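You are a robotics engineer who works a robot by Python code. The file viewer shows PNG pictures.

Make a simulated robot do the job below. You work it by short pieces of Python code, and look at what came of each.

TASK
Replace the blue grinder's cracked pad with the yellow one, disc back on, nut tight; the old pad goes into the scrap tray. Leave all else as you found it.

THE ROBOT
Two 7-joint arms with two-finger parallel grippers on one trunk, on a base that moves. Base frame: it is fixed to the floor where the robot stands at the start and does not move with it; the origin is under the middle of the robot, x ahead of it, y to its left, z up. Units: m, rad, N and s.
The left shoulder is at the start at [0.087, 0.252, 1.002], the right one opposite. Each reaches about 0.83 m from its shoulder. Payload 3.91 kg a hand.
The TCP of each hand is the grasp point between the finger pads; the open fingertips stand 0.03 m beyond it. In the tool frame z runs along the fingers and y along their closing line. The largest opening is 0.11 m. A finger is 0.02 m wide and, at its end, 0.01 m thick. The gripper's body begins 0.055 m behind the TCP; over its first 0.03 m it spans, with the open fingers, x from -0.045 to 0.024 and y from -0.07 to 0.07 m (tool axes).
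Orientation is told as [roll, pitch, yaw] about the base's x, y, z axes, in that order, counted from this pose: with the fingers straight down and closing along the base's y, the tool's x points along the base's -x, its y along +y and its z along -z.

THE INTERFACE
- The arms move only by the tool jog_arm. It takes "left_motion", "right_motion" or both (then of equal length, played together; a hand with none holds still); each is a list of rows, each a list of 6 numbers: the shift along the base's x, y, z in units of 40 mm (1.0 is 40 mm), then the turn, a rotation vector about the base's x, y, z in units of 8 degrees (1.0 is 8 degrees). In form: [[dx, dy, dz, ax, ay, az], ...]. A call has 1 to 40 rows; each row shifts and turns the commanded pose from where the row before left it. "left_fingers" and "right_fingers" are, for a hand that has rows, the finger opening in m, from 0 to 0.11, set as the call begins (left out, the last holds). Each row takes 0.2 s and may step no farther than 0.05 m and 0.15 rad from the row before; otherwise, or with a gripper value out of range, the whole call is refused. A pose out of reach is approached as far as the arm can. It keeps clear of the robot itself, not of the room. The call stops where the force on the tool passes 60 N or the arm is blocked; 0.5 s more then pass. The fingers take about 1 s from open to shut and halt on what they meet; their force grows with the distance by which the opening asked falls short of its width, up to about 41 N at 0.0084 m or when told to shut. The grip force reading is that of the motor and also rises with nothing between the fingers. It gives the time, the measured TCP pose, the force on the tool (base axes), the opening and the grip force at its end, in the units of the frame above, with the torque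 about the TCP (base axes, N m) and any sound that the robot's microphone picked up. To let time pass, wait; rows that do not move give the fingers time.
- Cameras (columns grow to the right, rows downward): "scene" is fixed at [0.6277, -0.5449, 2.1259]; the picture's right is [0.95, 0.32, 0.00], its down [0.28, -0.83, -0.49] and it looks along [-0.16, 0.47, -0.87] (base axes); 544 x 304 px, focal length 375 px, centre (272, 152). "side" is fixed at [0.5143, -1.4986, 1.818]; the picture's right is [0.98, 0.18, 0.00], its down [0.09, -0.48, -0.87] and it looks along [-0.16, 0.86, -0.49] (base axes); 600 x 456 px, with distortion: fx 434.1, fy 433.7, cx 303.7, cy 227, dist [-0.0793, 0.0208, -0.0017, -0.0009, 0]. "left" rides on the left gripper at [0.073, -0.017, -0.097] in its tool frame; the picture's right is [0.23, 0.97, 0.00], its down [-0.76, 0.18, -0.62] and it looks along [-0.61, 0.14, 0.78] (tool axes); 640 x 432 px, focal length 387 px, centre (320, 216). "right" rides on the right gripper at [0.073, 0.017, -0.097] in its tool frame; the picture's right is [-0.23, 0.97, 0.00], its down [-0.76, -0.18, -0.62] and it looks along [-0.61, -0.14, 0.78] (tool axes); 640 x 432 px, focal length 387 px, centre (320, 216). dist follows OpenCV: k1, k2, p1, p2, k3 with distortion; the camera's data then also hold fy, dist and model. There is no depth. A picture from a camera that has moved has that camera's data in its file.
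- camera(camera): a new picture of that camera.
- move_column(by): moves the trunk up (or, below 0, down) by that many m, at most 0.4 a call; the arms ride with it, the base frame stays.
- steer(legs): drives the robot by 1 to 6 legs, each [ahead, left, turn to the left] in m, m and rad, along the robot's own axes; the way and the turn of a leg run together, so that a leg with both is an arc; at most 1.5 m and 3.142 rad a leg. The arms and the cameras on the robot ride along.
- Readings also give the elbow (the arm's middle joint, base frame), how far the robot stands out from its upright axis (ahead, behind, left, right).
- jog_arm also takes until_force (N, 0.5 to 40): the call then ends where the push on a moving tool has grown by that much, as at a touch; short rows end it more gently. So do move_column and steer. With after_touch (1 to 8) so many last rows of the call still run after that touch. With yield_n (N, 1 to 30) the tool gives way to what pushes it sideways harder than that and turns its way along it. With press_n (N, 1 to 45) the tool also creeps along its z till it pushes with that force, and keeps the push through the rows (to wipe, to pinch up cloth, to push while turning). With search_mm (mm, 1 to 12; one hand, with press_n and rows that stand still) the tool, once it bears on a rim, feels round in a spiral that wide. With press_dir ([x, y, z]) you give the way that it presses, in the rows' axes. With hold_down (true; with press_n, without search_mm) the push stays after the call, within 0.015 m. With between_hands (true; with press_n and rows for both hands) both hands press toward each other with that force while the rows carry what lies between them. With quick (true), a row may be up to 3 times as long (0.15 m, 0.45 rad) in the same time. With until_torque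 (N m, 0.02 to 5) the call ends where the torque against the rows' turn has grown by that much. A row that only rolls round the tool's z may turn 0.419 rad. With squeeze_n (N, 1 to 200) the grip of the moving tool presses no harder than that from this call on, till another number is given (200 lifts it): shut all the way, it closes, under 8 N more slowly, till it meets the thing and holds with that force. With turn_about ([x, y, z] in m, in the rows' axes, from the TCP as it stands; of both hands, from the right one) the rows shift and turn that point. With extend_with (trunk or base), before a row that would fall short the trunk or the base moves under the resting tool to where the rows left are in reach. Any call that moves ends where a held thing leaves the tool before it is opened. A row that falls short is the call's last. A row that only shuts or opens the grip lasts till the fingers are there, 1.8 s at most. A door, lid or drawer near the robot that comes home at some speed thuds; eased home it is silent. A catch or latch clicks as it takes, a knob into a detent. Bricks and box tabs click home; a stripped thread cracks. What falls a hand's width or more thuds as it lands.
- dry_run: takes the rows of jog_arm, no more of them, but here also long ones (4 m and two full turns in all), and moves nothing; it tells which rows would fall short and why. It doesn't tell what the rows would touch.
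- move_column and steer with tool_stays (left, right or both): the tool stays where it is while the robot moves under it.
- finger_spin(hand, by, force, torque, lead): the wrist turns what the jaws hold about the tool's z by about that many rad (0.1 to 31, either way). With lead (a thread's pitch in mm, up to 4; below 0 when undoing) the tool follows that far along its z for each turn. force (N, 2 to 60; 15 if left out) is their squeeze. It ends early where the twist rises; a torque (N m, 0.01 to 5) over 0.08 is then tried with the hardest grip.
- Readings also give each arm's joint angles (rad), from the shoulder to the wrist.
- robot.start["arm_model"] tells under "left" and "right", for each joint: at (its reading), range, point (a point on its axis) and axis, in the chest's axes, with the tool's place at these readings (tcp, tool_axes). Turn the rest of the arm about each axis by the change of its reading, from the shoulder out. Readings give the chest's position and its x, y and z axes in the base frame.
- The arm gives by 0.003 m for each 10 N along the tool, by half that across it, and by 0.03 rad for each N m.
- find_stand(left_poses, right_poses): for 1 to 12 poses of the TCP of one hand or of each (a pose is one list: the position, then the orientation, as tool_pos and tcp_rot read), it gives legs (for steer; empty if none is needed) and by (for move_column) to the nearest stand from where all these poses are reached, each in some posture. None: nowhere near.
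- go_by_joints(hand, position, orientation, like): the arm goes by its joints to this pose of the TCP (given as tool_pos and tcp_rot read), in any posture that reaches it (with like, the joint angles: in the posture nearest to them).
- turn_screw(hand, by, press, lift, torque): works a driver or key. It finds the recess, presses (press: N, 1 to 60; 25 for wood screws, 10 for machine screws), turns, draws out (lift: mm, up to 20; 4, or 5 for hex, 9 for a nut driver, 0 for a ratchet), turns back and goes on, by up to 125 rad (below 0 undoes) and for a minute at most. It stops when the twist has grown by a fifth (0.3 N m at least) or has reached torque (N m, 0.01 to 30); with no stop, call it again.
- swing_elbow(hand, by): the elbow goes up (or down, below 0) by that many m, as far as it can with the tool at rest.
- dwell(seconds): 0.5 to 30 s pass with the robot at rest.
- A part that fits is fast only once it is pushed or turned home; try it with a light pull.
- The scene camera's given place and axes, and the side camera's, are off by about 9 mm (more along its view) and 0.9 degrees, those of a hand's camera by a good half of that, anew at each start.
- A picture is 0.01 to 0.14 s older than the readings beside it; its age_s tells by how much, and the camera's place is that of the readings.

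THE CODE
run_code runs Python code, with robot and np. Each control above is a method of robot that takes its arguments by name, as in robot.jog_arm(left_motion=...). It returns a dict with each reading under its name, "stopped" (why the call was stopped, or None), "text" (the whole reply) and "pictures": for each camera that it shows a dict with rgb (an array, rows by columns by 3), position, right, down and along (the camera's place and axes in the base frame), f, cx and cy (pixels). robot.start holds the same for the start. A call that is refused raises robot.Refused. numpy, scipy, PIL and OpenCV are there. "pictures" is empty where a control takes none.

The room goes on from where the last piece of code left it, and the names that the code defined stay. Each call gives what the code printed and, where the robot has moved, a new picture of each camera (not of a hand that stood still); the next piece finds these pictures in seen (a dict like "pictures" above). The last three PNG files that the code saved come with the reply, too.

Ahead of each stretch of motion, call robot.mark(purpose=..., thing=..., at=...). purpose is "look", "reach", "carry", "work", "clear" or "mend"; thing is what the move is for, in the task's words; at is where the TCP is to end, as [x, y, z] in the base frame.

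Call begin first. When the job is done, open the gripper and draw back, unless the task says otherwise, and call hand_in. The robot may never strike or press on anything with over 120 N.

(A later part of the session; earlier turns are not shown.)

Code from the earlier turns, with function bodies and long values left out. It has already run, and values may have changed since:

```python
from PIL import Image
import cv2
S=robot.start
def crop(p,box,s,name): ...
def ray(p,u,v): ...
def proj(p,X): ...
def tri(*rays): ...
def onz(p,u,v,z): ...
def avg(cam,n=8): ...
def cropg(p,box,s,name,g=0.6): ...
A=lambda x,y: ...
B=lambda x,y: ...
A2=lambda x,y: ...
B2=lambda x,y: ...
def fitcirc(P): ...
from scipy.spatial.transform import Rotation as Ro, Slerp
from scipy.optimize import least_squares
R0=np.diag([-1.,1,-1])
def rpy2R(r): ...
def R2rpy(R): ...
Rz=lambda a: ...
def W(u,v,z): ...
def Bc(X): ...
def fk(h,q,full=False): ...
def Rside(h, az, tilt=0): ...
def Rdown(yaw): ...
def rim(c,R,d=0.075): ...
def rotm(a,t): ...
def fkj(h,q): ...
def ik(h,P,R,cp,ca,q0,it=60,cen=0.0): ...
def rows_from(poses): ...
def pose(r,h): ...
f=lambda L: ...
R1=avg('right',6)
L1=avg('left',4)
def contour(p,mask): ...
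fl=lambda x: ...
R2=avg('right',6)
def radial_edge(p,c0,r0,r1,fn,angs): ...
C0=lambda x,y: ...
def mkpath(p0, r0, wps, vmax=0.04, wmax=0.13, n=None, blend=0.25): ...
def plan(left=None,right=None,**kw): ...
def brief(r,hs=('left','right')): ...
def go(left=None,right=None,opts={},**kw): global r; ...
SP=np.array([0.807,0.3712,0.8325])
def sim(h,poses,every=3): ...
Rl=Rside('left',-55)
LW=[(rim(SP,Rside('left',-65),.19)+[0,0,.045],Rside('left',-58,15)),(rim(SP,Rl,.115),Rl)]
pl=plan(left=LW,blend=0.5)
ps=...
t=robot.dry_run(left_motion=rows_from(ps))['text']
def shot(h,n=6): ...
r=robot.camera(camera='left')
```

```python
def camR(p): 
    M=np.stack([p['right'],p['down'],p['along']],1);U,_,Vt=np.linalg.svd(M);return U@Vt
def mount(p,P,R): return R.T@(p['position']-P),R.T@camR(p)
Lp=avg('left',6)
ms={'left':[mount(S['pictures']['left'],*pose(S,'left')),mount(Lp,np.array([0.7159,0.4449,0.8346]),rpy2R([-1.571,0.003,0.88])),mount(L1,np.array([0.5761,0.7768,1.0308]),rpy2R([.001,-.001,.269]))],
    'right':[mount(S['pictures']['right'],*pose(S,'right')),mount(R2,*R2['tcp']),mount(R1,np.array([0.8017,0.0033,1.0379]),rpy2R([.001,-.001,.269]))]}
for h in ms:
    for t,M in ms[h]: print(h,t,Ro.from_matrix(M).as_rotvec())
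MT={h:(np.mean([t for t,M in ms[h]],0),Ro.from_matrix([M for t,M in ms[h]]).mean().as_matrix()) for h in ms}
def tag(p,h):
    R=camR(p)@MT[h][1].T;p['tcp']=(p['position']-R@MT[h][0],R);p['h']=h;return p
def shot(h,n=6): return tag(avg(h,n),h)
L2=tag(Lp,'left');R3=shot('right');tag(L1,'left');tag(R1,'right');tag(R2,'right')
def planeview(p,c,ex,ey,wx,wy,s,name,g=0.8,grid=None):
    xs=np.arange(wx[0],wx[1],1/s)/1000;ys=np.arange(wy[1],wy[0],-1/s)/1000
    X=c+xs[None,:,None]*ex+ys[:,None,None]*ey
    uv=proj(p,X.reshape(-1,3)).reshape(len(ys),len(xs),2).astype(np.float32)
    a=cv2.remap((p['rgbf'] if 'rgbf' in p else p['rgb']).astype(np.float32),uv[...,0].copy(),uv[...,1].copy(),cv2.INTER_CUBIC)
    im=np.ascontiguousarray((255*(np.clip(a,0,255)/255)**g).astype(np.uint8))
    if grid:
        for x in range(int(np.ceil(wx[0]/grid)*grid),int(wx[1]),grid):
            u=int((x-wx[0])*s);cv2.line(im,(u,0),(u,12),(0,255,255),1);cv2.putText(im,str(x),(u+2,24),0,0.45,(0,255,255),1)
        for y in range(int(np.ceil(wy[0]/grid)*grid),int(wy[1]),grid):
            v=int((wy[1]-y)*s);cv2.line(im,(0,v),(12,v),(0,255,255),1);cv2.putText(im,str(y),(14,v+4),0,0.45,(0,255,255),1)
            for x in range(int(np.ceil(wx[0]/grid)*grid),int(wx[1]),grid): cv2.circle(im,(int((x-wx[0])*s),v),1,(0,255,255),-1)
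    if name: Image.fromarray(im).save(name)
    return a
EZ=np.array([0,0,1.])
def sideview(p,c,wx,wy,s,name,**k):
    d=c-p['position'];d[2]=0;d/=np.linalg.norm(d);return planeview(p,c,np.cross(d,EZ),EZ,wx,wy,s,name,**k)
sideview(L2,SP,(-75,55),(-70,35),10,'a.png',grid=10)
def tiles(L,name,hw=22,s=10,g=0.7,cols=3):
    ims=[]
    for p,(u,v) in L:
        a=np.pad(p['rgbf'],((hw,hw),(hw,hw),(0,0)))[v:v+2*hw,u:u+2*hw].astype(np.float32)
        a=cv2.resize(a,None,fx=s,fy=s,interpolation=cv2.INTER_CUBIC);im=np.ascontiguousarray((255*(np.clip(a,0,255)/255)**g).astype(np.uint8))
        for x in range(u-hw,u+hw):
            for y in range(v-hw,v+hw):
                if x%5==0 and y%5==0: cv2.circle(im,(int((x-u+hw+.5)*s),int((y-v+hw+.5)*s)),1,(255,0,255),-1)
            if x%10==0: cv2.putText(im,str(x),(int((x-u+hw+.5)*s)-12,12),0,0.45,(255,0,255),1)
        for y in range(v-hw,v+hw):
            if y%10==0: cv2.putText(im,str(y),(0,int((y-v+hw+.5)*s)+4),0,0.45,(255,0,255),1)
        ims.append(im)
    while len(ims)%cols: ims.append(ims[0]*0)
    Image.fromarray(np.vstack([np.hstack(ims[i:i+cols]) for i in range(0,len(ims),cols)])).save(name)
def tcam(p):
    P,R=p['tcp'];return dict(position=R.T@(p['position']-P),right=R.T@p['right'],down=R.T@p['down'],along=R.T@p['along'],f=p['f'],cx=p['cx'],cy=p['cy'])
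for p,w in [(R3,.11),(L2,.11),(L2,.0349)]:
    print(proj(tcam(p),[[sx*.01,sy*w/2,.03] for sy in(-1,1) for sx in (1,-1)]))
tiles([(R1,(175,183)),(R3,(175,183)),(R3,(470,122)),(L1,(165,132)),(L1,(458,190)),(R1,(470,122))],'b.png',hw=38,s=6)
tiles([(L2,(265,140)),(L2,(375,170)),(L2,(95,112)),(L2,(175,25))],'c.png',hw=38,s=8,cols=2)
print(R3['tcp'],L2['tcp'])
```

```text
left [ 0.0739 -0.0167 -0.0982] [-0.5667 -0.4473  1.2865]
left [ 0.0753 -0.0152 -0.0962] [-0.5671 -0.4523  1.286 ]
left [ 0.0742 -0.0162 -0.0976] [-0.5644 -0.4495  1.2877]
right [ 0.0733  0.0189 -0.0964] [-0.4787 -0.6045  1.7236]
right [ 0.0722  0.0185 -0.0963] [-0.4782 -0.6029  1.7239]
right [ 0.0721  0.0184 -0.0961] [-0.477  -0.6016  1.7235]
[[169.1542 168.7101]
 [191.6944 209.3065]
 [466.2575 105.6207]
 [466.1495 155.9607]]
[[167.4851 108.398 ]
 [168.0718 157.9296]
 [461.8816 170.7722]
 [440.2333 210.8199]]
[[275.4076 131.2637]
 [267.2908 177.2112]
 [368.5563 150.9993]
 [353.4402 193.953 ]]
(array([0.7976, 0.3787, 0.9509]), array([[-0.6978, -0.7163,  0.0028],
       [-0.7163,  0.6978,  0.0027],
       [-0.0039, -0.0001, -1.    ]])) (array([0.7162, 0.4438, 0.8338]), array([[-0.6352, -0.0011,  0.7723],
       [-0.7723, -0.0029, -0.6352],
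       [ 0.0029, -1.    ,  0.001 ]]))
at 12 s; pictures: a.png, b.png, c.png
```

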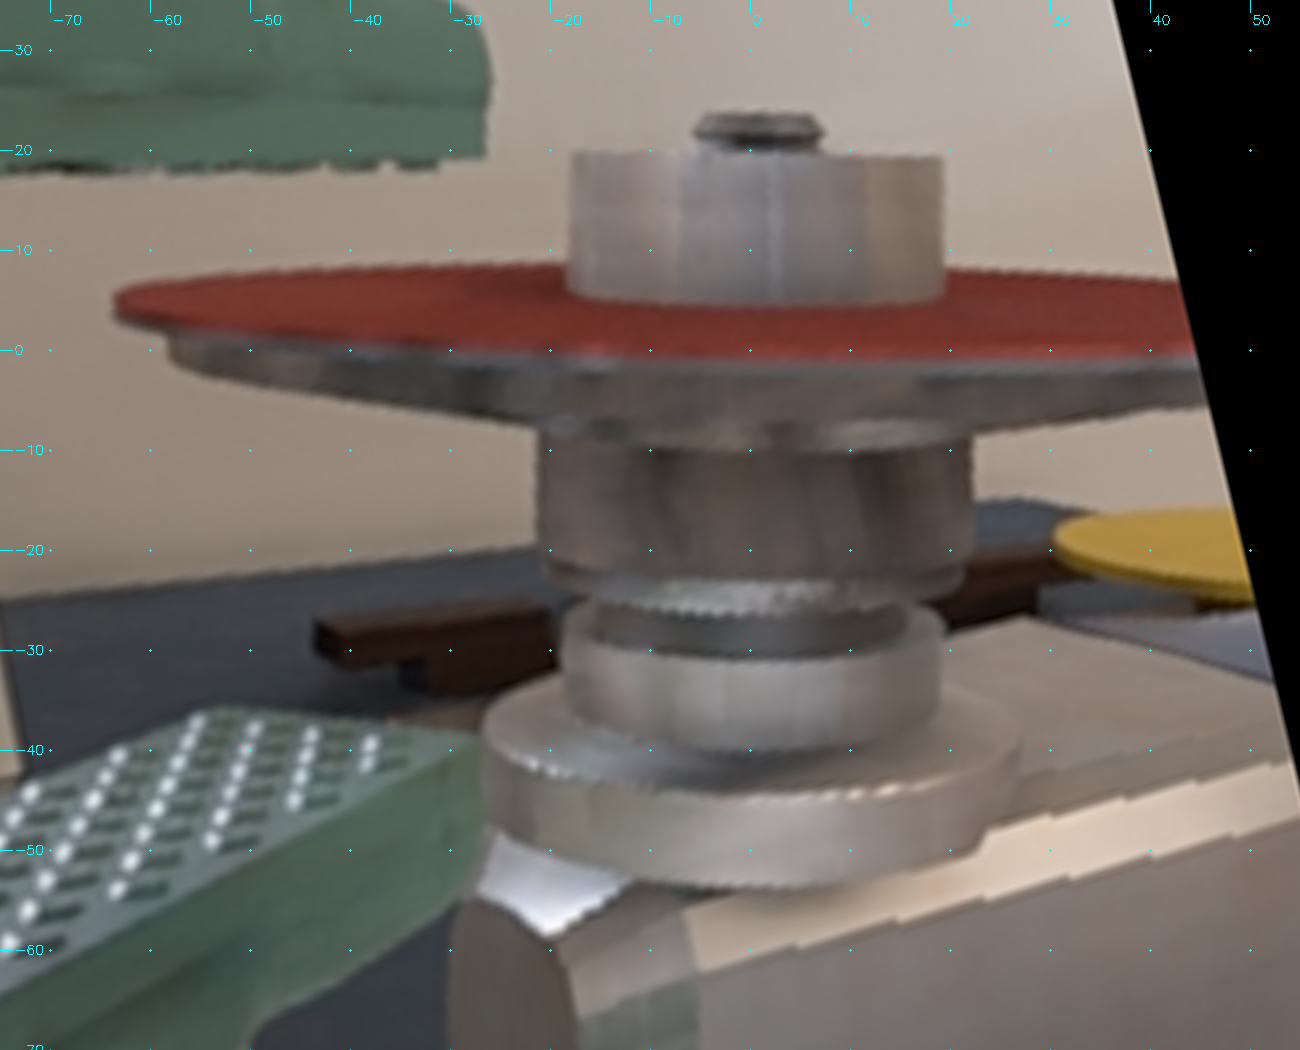

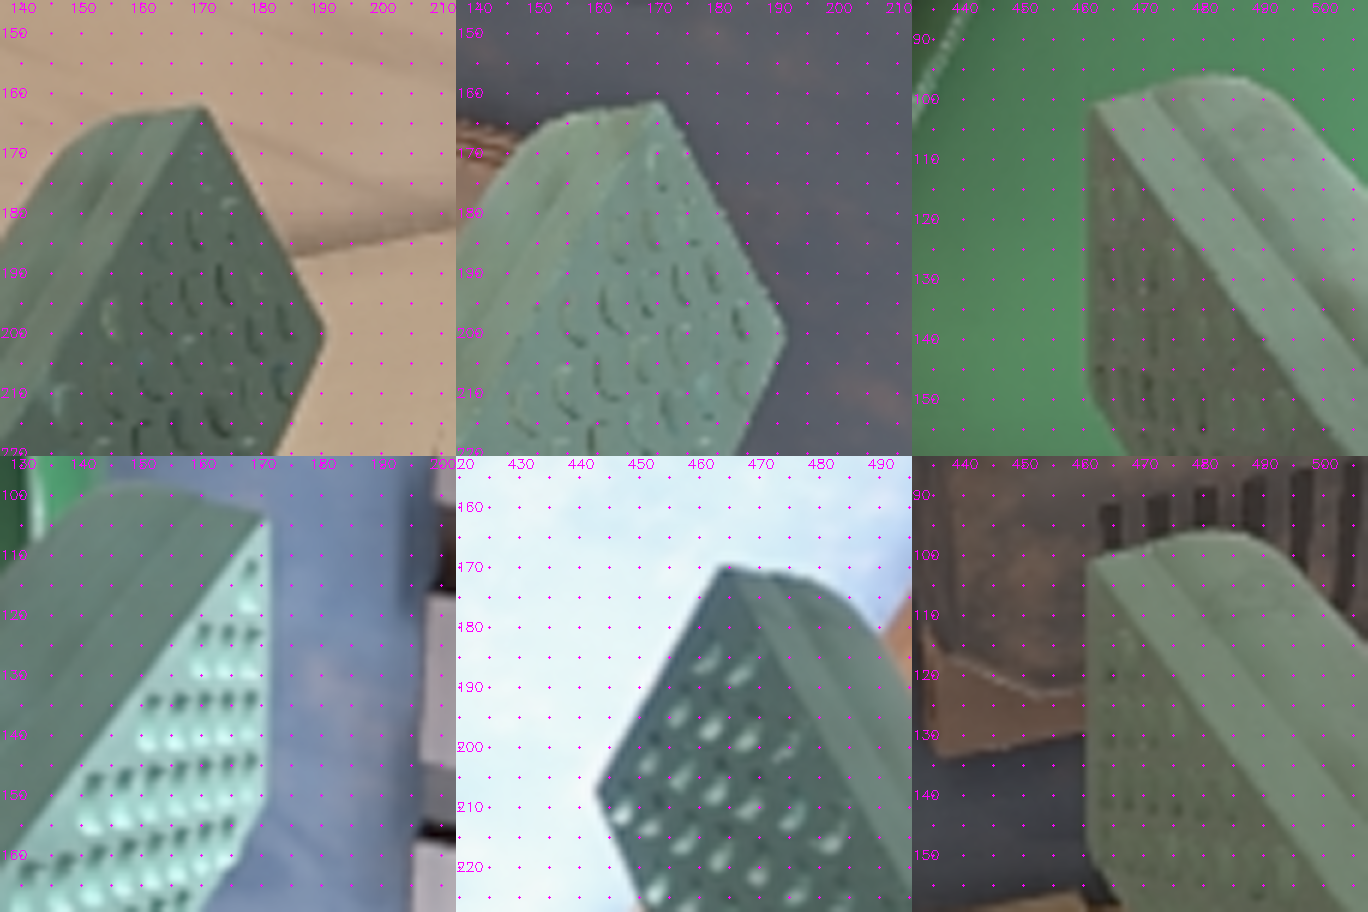

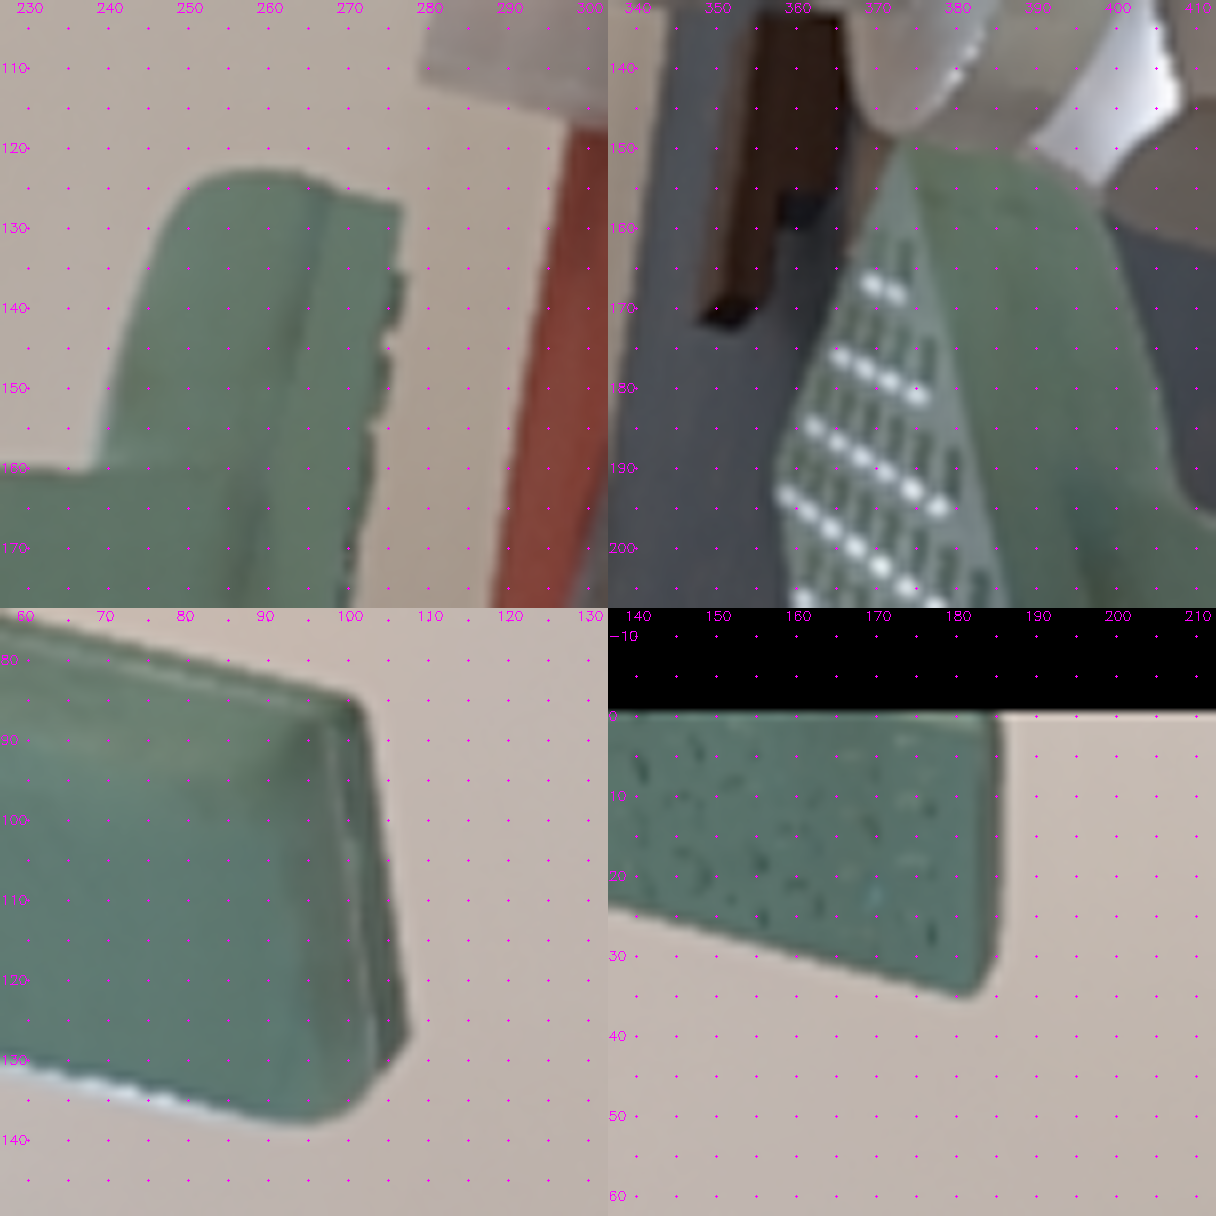

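```python
r=robot.dwell(seconds=0.5);brief(r);print(r['chest position'],r['robot x, y, heading'])
L2b=shot('left');R3b=shot('right')
print(L2['position'],L2b['position'],R2['position'],R3['position'],R3b['position'])
print(mount(L2b,*pose(r,'left'))[0],mount(R3b,*pose(r,'right'))[0])
def shift(p,q,box):
    f=lambda p:cv2.cvtColor(p['rgbf'][box[1]:box[3],box[0]:box[2]].astype(np.float32),cv2.COLOR_RGB2GRAY)
    return cv2.findTransformECC(f(p),f(q),np.eye(2,3,dtype=np.float32),cv2.MOTION_TRANSLATION)[1][:,2]
print(shift(L2,L2b,(270,20,420,115)),shift(R2,R3,(240,40,350,150)),shift(R3,R3b,(240,40,350,150)))
X=SP+[0,0,.015];print(proj(R2,X),proj(R3,X),proj(R3b,X),proj(L2,X),proj(L2b,X))
```

```text
t 12.0 stopped: None
left [0.7156, 0.4451, 0.8347] [-1.571, 0.003, 0.88] F [-0.4, 1.1, 0.6] M [0.0, 0.01, -0.03] w 0.0349 0.0 q [-0.85, 2.285, 0.822, 2.267, 2.016, 0.752, 0.864] el [0.655 0.646 1.006]
right [0.7983, 0.3808, 0.9507] [-0.001, -0.003, 0.799] F [-0.5, -0.3, -0.4] M [0.0, -0.01, 0.0] w 0.11 0.0 q [2.452, 0.171, -1.513, 1.379, 1.803, -1.714, 0.702] el [ 0.743 -0.124  1.089]
>> left_mean force: [-0.03, 0.04, -0.04]
>> right_mean force: [0.3, -0.16, -0.21]
[0.3472, 0.2597, 1.014] [0.2817, 0.2381, 0.27]
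[0.5938 0.4482 0.85  ] [0.5935 0.4484 0.8502] [0.7334 0.341  1.0465] [0.7334 0.3394 1.0469] [0.7334 0.3394 1.0468]
[ 0.0753 -0.0153 -0.0962] [ 0.0746  0.0175 -0.0963]
[-0.178  -0.0569] [ 1.025  -0.9624] [-0.2592  0.2191]
[[293.2818  95.8245]] [[295.5358  96.8467]] [[295.4532  96.9742]] [[293.2534  80.9727]] [[293.1573  80.9397]]
at 12 s; pictures: scene, side
```

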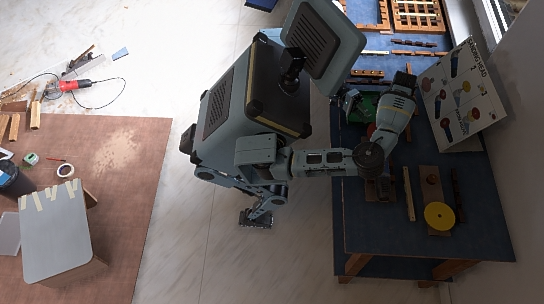

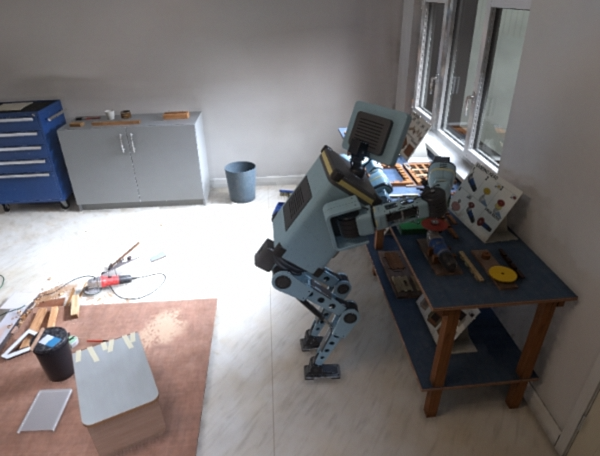

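```python
NOM={'left':np.array([0.073,-0.017,-0.097]),'right':np.array([0.073,0.017,-0.097])}
MT={h:(NOM[h],MT[h][1]) for h in MT}
for p,h in [(R1,'right'),(R2,'right'),(R3,'right'),(L1,'left'),(L2,'left')]: tag(p,h)
F=386.8
def cam_from(h,P,R,cal):
    t=MT[h][0]+cal[:3];M=R@Ro.from_rotvec(cal[3:]).as_matrix()@MT[h][1]
    return dict(position=P+R@t,right=M[:,0],down=M[:,1],along=M[:,2],f=F,cx=319.5,cy=215.5)
def mean_pose(L): return np.mean([p for p,_ in L],0),Ro.from_matrix([R for _,R in L]).mean().as_matrix()
V0={'R1':mean_pose([R1['tcp'],(np.array([0.8017,0.0033,1.0379]),rpy2R([.001,-.001,.269]))]),
    'R2':mean_pose([R2['tcp'],R3['tcp'],pose(r,'right'),(np.array([0.7973,0.3799,0.9504]),rpy2R([-.001,-.003,.798]))]),
    'L2':mean_pose([L2['tcp'],pose(r,'left'),(rim(SP,Rl,.115),Rl)])}
print(R2['tcp'][0],R3['tcp'][0],L2['tcp'][0],rim(SP,Rl,.115))
tipobs={'right':[(1,-.055,170.2,161.8),(-1,-.055,191.0,200.5),(1,.055,460.5,100.8),(-1,.055,460.5,150)],
 'left':[(1,-.055,171.5,103.3),(-1,-.055,171,151.5),(1,.055,463.5,169.5),(-1,.055,442.3,207.5),(1,-.01745,277,127.2),(1,.01745,372.8,148.5),(-1,.01745,357.3,189)]}
cross=[(1,.055,101.7,85),(-1,.055,107.8,127.3),(-1,-.055,181.5,35.3),(1,-.055,183,2.5)]
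N9=lambda x,y:(235+(x+.5)/9-.5+1.0,35+(y+.5)/9-.5-0.96)
nutv=np.array([N9(*q) for q in [(445,215),(632,230),(777,326),(852,480),(840,645),(755,772),(600,845),(437,832),(300,748),(216,602),(213,440),(295,298)]])
discE3=radial_edge(R3,(295,65),104,122,lambda a:a[...,0]-a[...,1],list(range(-5,70,4))+list(range(70,170,4)))
def svpix(p,c,x,y):
    d=c-p['position'];d[2]=0;d/=np.linalg.norm(d);return proj(p,c+np.cross(d,EZ)*x/1000+EZ*y/1000)[0]
Lobs=dict(nl=svpix(L2,SP,-17.9,19.8),nr=svpix(L2,SP,19.3,19.3),dl=svpix(L2,SP,-63.7,5.2),dn=svpix(L2,SP,0,-1.1))
common=[((330+1172/5-.4,130+111/5-.4),(598/4+.6,504/4-1.4)),((420+940/5-.4,577/5-.4),(660/4+.6,323/4-1.4)),((420+485/5-.4,648/5-.4),(128/4+.6,161/4-1.4))]
def unpack(x):
    cal={'right':x[0:6],'left':x[6:12]};V={}
    for i,k in enumerate(V0): V[k]=(V0[k][0]+x[12+6*i:15+6*i],Ro.from_rotvec(x[15+6*i:18+6*i]).as_matrix()@V0[k][1])
    return cal,V,x[30:]
def res(x):
    cal,V,(tz,hw,dy,cx,cy,zd,zn,rn,ph,rd,ex,ey)=unpack(x);o=[]
    for h in cal: o+=list(cal[h][:3]/.003)+list(cal[h][3:]/.006)
    for i in range(3): o+=list(x[12+6*i:15+6*i]/.0007)+list(x[15+6*i:18+6*i]/.002)
    o+=[(tz-.03)/.0004,(hw-.01)/.0005,dy/.0005,(rd-.0625)/.0003,ex/.0005,ey/.0005]
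    for h in cal:
        c=cam_from(h,np.zeros(3),np.eye(3),cal[h])
        for sx,y,u,v in tipobs[h]: o+=list((proj(c,[sx*hw,y+np.sign(y)*dy,tz])[0]-[u,v])/.6)
    cR=cam_from('right',*V['R2'],cal['right']);cL=cam_from('left',*V['L2'],cal['left']);c1=cam_from('right',*V['R1'],cal['right'])
    for sx,y,u,v in cross: o+=list((proj(cL,V['R2'][0]+V['R2'][1]@[sx*hw,y+np.sign(y)*dy,tz])[0]-[u,v])/.8)
    a=ph-np.arange(12)*np.pi/6
    o+=list(((proj(cR,np.c_[cx+rn*np.cos(a),cy+rn*np.sin(a),zn+0*a])-nutv)/.5).ravel())
    o+=[(np.linalg.norm(onz(cR,*q,zd)[:2]-[cx+ex,cy+ey])-rd)/.0006 for q in discE3]
    C=np.array([cx,cy,zn]);d=C-cL['position'];d[2]=0;D=np.linalg.norm(d);d/=D;e=np.cross(d,EZ)
    o+=list((proj(cL,C-e*rn*.99)[0]-Lobs['nl'])/.7)+list((proj(cL,C+e*rn*.99)[0]-Lobs['nr'])/.7)
    Cd=np.array([cx+ex,cy+ey,zd]);s=rd/D
    o+=list((proj(cL,Cd-e*rd*np.sqrt(1-s*s)-d*rd*s)[0]-Lobs['dl'])/.7);o.append((proj(cL,Cd-d*rd)[0]-Lobs['dn'])[0]/.7)
    for a_,b_ in common: o.append(tri(ray(c1,*a_),ray(cR,*b_))[1][0]*0+ (lambda A_,B_:np.dot(A_[0]-B_[0],np.cross(A_[1],B_[1]))/np.linalg.norm(np.cross(A_[1],B_[1])))(ray(c1,*a_),ray(cR,*b_))/.001)
    return np.array(o)
v0=onz(R3,*nutv[0],0.85)-SP
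x0=np.r_[np.zeros(30),.03,.01,0,.806,.371,.835,.85,.019,np.arctan2(v0[1],v0[0]),.0625,0,0]
s=least_squares(res,x0,x_scale=.001);CAL,V,par=unpack(s.x)
print('cost',2*s.cost,len(s.fun)-len(x0));print(CAL);print(par,np.degrees(par[8]));print(np.sqrt(np.diag(np.linalg.inv(s.jac.T@s.jac)))[30:])
for k in V: print(k,V[k][0],R2rpy(V[k][1]))
print(s.fun[36:66].round(1),s.fun[-10:].round(1))
```

```text
[0.7968 0.3816 0.9497] [0.7968 0.3801 0.9502] [0.7151 0.4429 0.8329] [0.7181 0.4442 0.8325]
cost 48.744121169536996 102
{'right': array([ 0.    ,  0.0023, -0.0045,  0.0021, -0.0017, -0.005 ]), 'left': array([ 0.0008, -0.0014, -0.0026, -0.0013, -0.0004, -0.0125])}
[ 0.03    0.0097  0.0006  0.8055  0.3726  0.8378  0.8523  0.0191 -2.3722
  0.0627  0.0003 -0.    ] -135.91632238031963
[0.0004 0.0001 0.0002 0.0007 0.0006 0.0006 0.0006 0.0001 0.005  0.0002
 0.0003 0.0002]
R1 [0.802  0.0041 1.0375] [ 0.0011 -0.0009  0.2693]
R2 [0.7976 0.3805 0.95  ] [-0.0003 -0.0031  0.7978]
L2 [0.7158 0.4442 0.8335] [-1.5707  0.0034  0.8817]
[-0.6  0.2 -0.2  0.4  0.3  0.8  0.3 -1.6 -0.2  0.1 -0.1 -0.3  0.2 -0.8
 -0.2 -0.3  1.4  0.1 -0.7  0.  -0.5  1.2  0.  -0.5 -0.   0.8  0.8  0.4
 -0.7 -0.1] [ 0.4  0.1  0.6 -1.5  1.   1.1 -1.5  0.5 -1.3  1.3]
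at 12 s; pictures: none, as the robot has not moved
```

```python
SP=np.array([0.8055,0.3726,0.8378])
cur={'right':V['R2'],'left':V['L2']}
def plan(left=None,right=None,**kw):
    d={h:w for h,w in (('left',left),('right',right)) if w}
    n=kw.pop('n',None) or max(len(mkpath(*cur[h],w,**kw))-1 for h,w in d.items())
    return {h+'_motion':rows_from(mkpath(*cur[h],w,n=n,**kw)) for h,w in d.items()}
def go(left=None,right=None,opts={},**kw):
    global r
    r=robot.jog_arm(**plan(left,right,**kw),**opts);hs=[h for h,w in (('left',left),('right',right)) if w];brief(r,hs)
    for h,w in (('left',left),('right',right)):
        if w:
            cur[h]=pose(r,h) if r['stopped'] else (np.array(w[-1][0]),w[-1][1])
            print(h,'read-aim mm',((pose(r,h)[0]-w[-1][0])*1000).round(1),'rot',Ro.from_matrix(pose(r,h)[1]@w[-1][1].T).as_rotvec().round(3))
    return r
def shot(h,n=5):
    p=tag(avg(h,n),h);p['tcp_cam']=p['tcp'];p['tcp']=mean_pose([p['tcp'],pose(r,h)]);p['cur']=cur[h];p['w']=r[h+'_grip_width']
    p.update(cam_from(h,*p['tcp'],CAL[h]));return p
def Ryaw(deg): return Rz(np.radians(deg))@R0
G=SP+[0,0,.033]
robot.mark(purpose='reach',thing='nut',at=fl(G))
go(right=[(G+[0,0,.03],Ryaw(29.1)),(G,Ryaw(29.1))],vmax=0.018,wmax=0.09,opts=dict(right_fingers=0.05))
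Ra=shot('right');La=shot('left');print(Ra['tcp'][0],La['tcp'][0])
sideview(La,SP,(-70,55),(-35,45),9,'a.png',grid=10)
def topview(p,c,w,s,name,**k):
    R=p['tcp'][1];ex=np.cross(R[:,1],EZ) if abs(R[2,1])<.5 else -R[:,0]*np.sign(R[2,1]);ex=ex/np.linalg.norm(ex);return planeview(p,c,ex,np.cross(EZ,ex),(-w,w),(-w,w),s,name,**k)
topview(Ra,np.r_[Ra['tcp'][0][:2],0.8523],35,12,'b.png',grid=5);
```

```text
t 13.7 stopped: None
right [0.8053, 0.3735, 0.8709] [0.001, 0.005, 0.507] F [-0.6, -0.5, 0.1] M [0.0, 0.01, 0.0] w 0.0497 0.1 q [2.344, 0.209, -1.611, 1.445, 1.726, -1.585, 0.995] el [ 0.748 -0.136  1.051]
>> right joints allow a turn about the tool's z of: [2.443, -4.014]
right read-aim mm [-0.2  0.9  0.1] rot [-0.002  0.005 -0.001]
[0.8057 0.3734 0.8698] [0.7153 0.4441 0.8337]
at 14 s; pictures: scene, right, side, a.png, b.png
```

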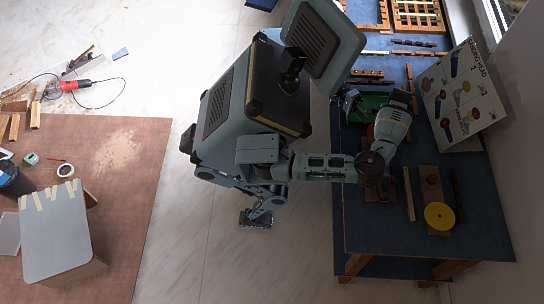

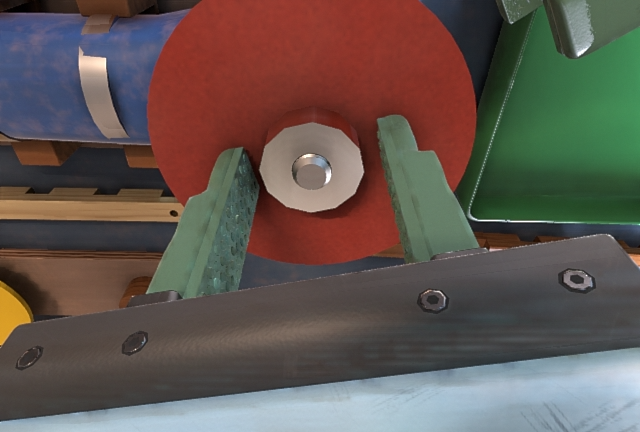

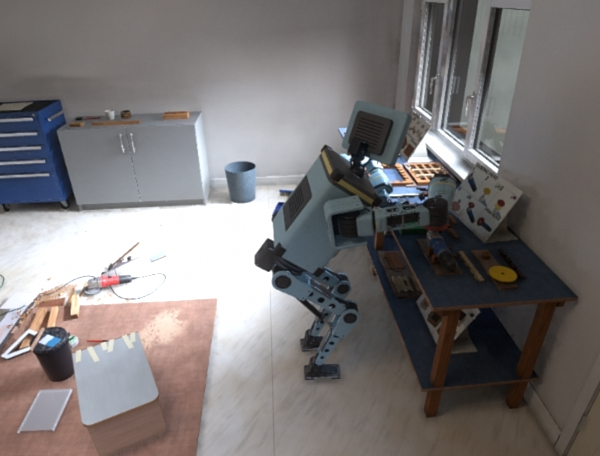

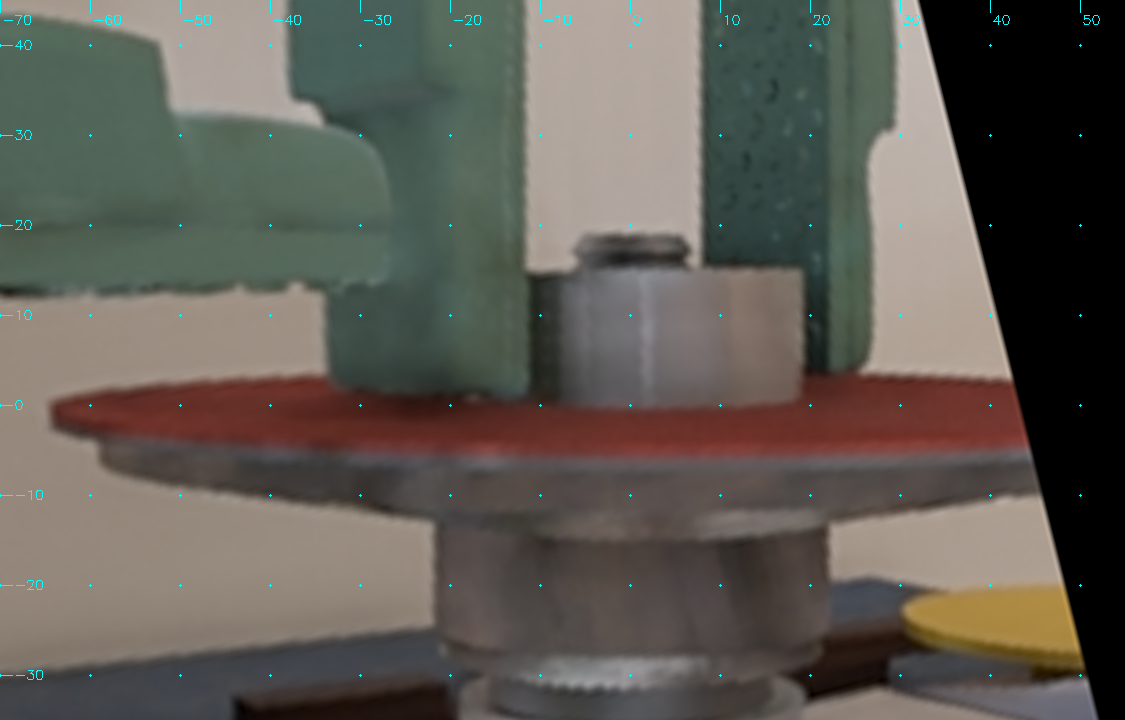

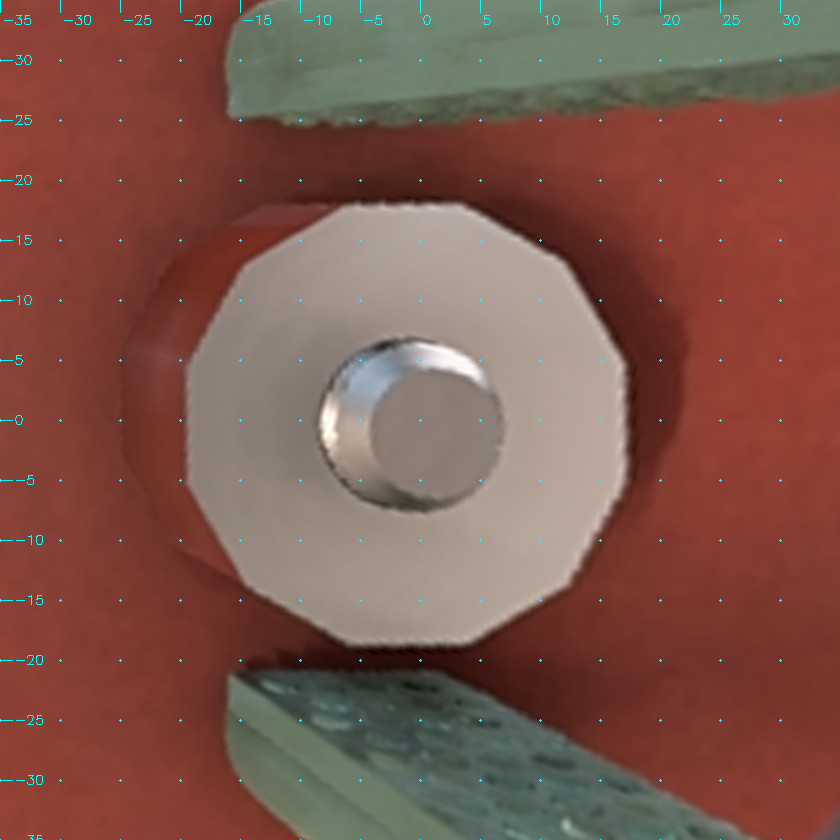

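```python
G=G+Rz(np.radians(29.1))@np.array([-.001,-.0004,0])
robot.mark(purpose='work',thing='nut',at=fl(G))
go(right=[(G,Ryaw(29.1))],opts=dict(right_fingers=0.033))
r=robot.finger_spin(hand='right',by=-1.57,force=35,torque=2.0,lead=-2.0);brief(r,['right'])
cur['right']=pose(r,'right')
Rb=shot('right');Lb=shot('left')
sideview(Lb,SP,(-70,55),(-35,45),9,'a.png',grid=10)
topview(Rb,np.r_[Rb['tcp'][0][:2],0.8528],35,12,'b.png',grid=5);
```

```text
t 14.5 stopped: None
right [0.8049, 0.3718, 0.8706] [0.001, 0.005, 0.507] F [1.5, 1.2, -0.2] M [0.07, 0.0, 0.03] w 0.0365 16.1 q [2.346, 0.213, -1.609, 1.45, 1.724, -1.585, 0.997] el [ 0.747 -0.137  1.053]
>> right joints allow a turn about the tool's z of: [2.443, -4.014]
right read-aim mm [ 0.1  0.  -0.2] rot [-0.002  0.005 -0.001]
t 18.5 stopped: None
right [0.8049, 0.3731, 0.8713] [0.001, 0.001, 2.074] F [-0.7, 0.0, -0.1] M [0.02, 0.02, -0.01] w 0.0555 0.1 q [2.164, 0.195, -1.349, 1.452, 1.517, -1.782, -0.559] el [ 0.751 -0.137  0.998]
>> left_mean force: [0.12, -0.13, -0.08]
>> right_mean force: [0.44, 0.13, 0.27]
>> fingers rolled: -1.571
>> strokes: 2
at 19 s; pictures: scene, right, side, a.png, b.png
```

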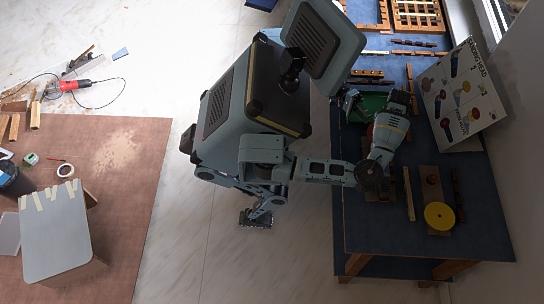

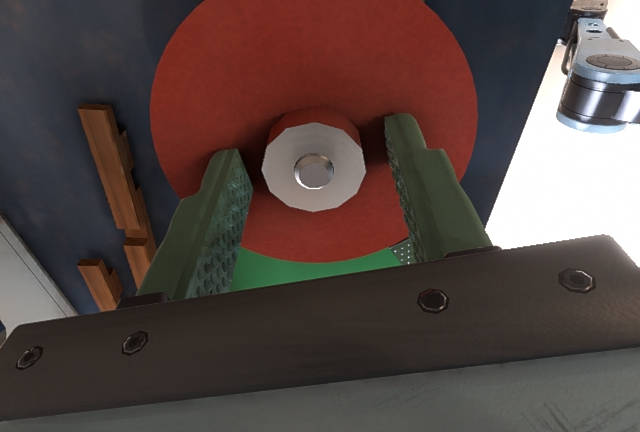

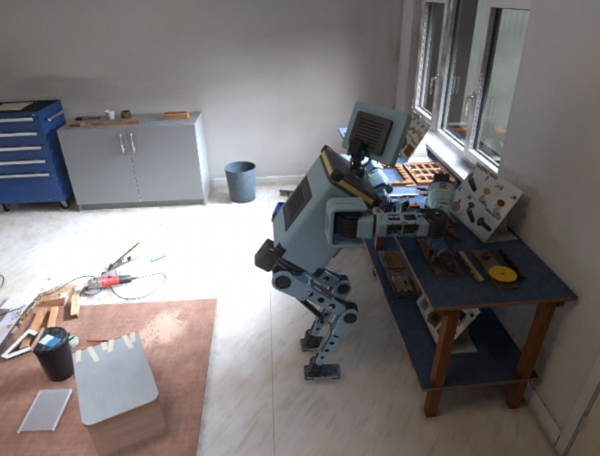

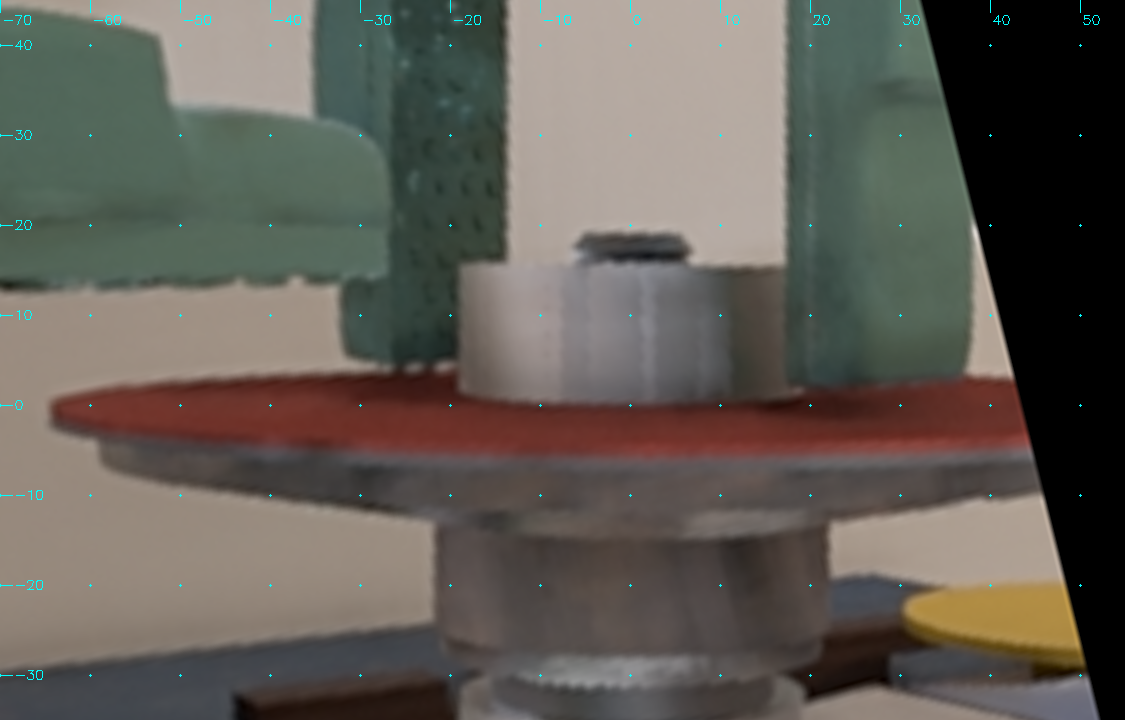

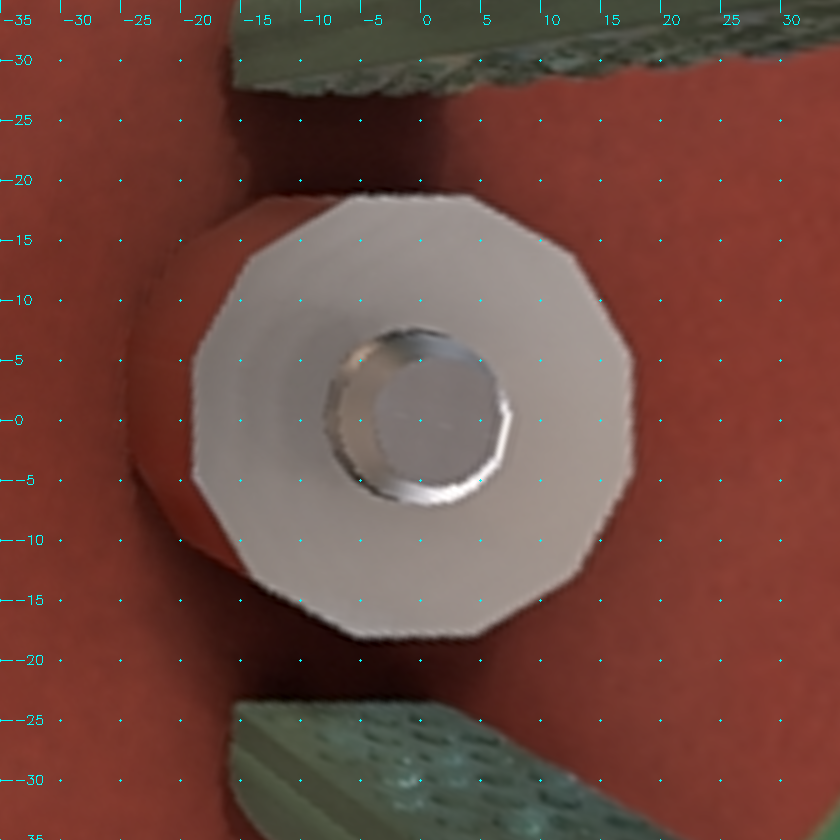

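```python
def edge_z(p,c,x0,x1,z0,z1,fn=lambda a:a.sum(2)):
    from scipy.ndimage import gaussian_filter1d
    a=sideview(p,c,(x0,x1),(z0,z1),20,None);g=np.abs(gaussian_filter1d(fn(a).mean(1),5,order=1));return z1-g.argmax()/20
for p in (La,Lb): print('spindle top',edge_z(p,SP,-3,3,18,22),'nut top',edge_z(p,SP,9,16,13,18),'nut bottom',edge_z(p,SP,-4,4,-2,3,lambda a:a[...,0]-a[...,1]))
ims=[]
for p in (La,Lb):
    a=sideview(p,SP,(-70,45),(-45,5),9,None);ims.append(np.clip((a-30)*2.2,0,255))
Image.fromarray(np.vstack(ims).astype(np.uint8)).save('a.png')
ims=[]
for p in (Ra,Rb):
    a=planeview(p,SP,np.array([1.,0,0]),np.array([0,1.,0]),(-66,66),(-66,66),5,None)[...,0]
    ims.append(np.clip(128+(a/cv2.GaussianBlur(a,(0,0),14).clip(1)-1)*2500,0,255))
Image.fromarray(np.hstack(ims).astype(np.uint8)).save('b.png')
pol=[cv2.warpPolar(np.where(np.abs(i-128)<90,i-128,0).astype(np.float32),(300,720),(330,330),300,cv2.INTER_LINEAR)[:,140:280] for i in ims]
cc=[(np.roll(pol[0],k,0)*pol[1]).mean() for k in range(720)];o=np.argsort(cc)[::-1][:6];print(o/2,np.array(cc)[o],cc[0],cc[180],cc[540])
```

```text
spindle top 19.05 nut top 15.2 nut bottom -0.3500000000000001
spindle top 19.1 nut top 15.5 nut bottom -0.04999999999999982
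[  0.  359.5   0.5 359.    1.  358.5] [259.2103 233.7528 230.2262 176.7301 168.0679 116.5443] 259.21027 18.779196 57.518204
at 19 s; pictures: a.png, b.png
```

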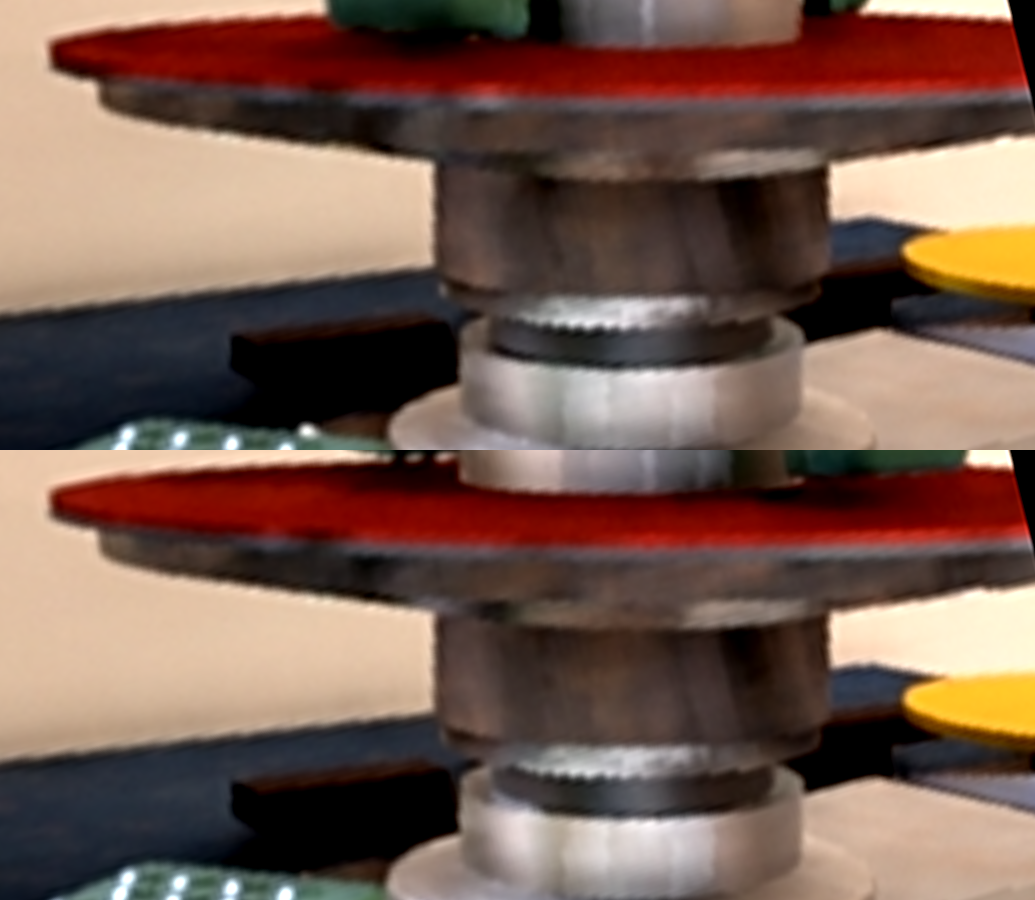

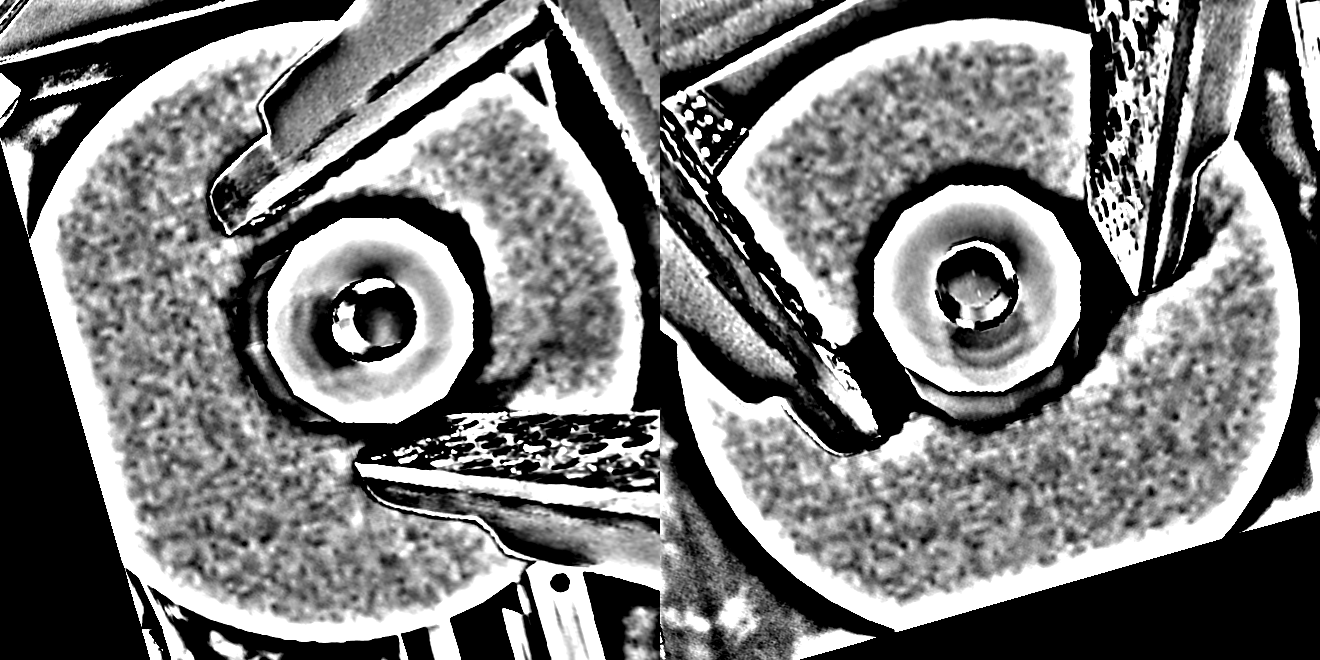

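```python
robot.mark(purpose='work',thing='nut',at=fl(G+[0,0,.01]))
r=robot.finger_spin(hand='right',by=-31,force=20,torque=1.0,lead=-2.0);brief(r,['right'])
cur['right']=pose(r,'right')
Rb=shot('right');Lb=shot('left')
sideview(Lb,SP,(-70,55),(-35,45),9,'a.png',grid=10);
```

```text
t 85.6 stopped: it has come off its thread and is still held
right [0.8058, 0.3728, 0.8848] [0.001, 0.003, -2.108] F [0.6, 0.7, -1.8] M [0.02, 0.05, 0.01] w 0.0365 20.1 q [2.168, 0.192, -1.328, 1.447, 1.515, -1.805, -2.662] el [ 0.751 -0.131  1.005]
>> fingers rolled: -27.227
>> strokes: 10
>> stopped: it has come off its thread and is still held
at 86 s; pictures: scene, right, side, a.png
```

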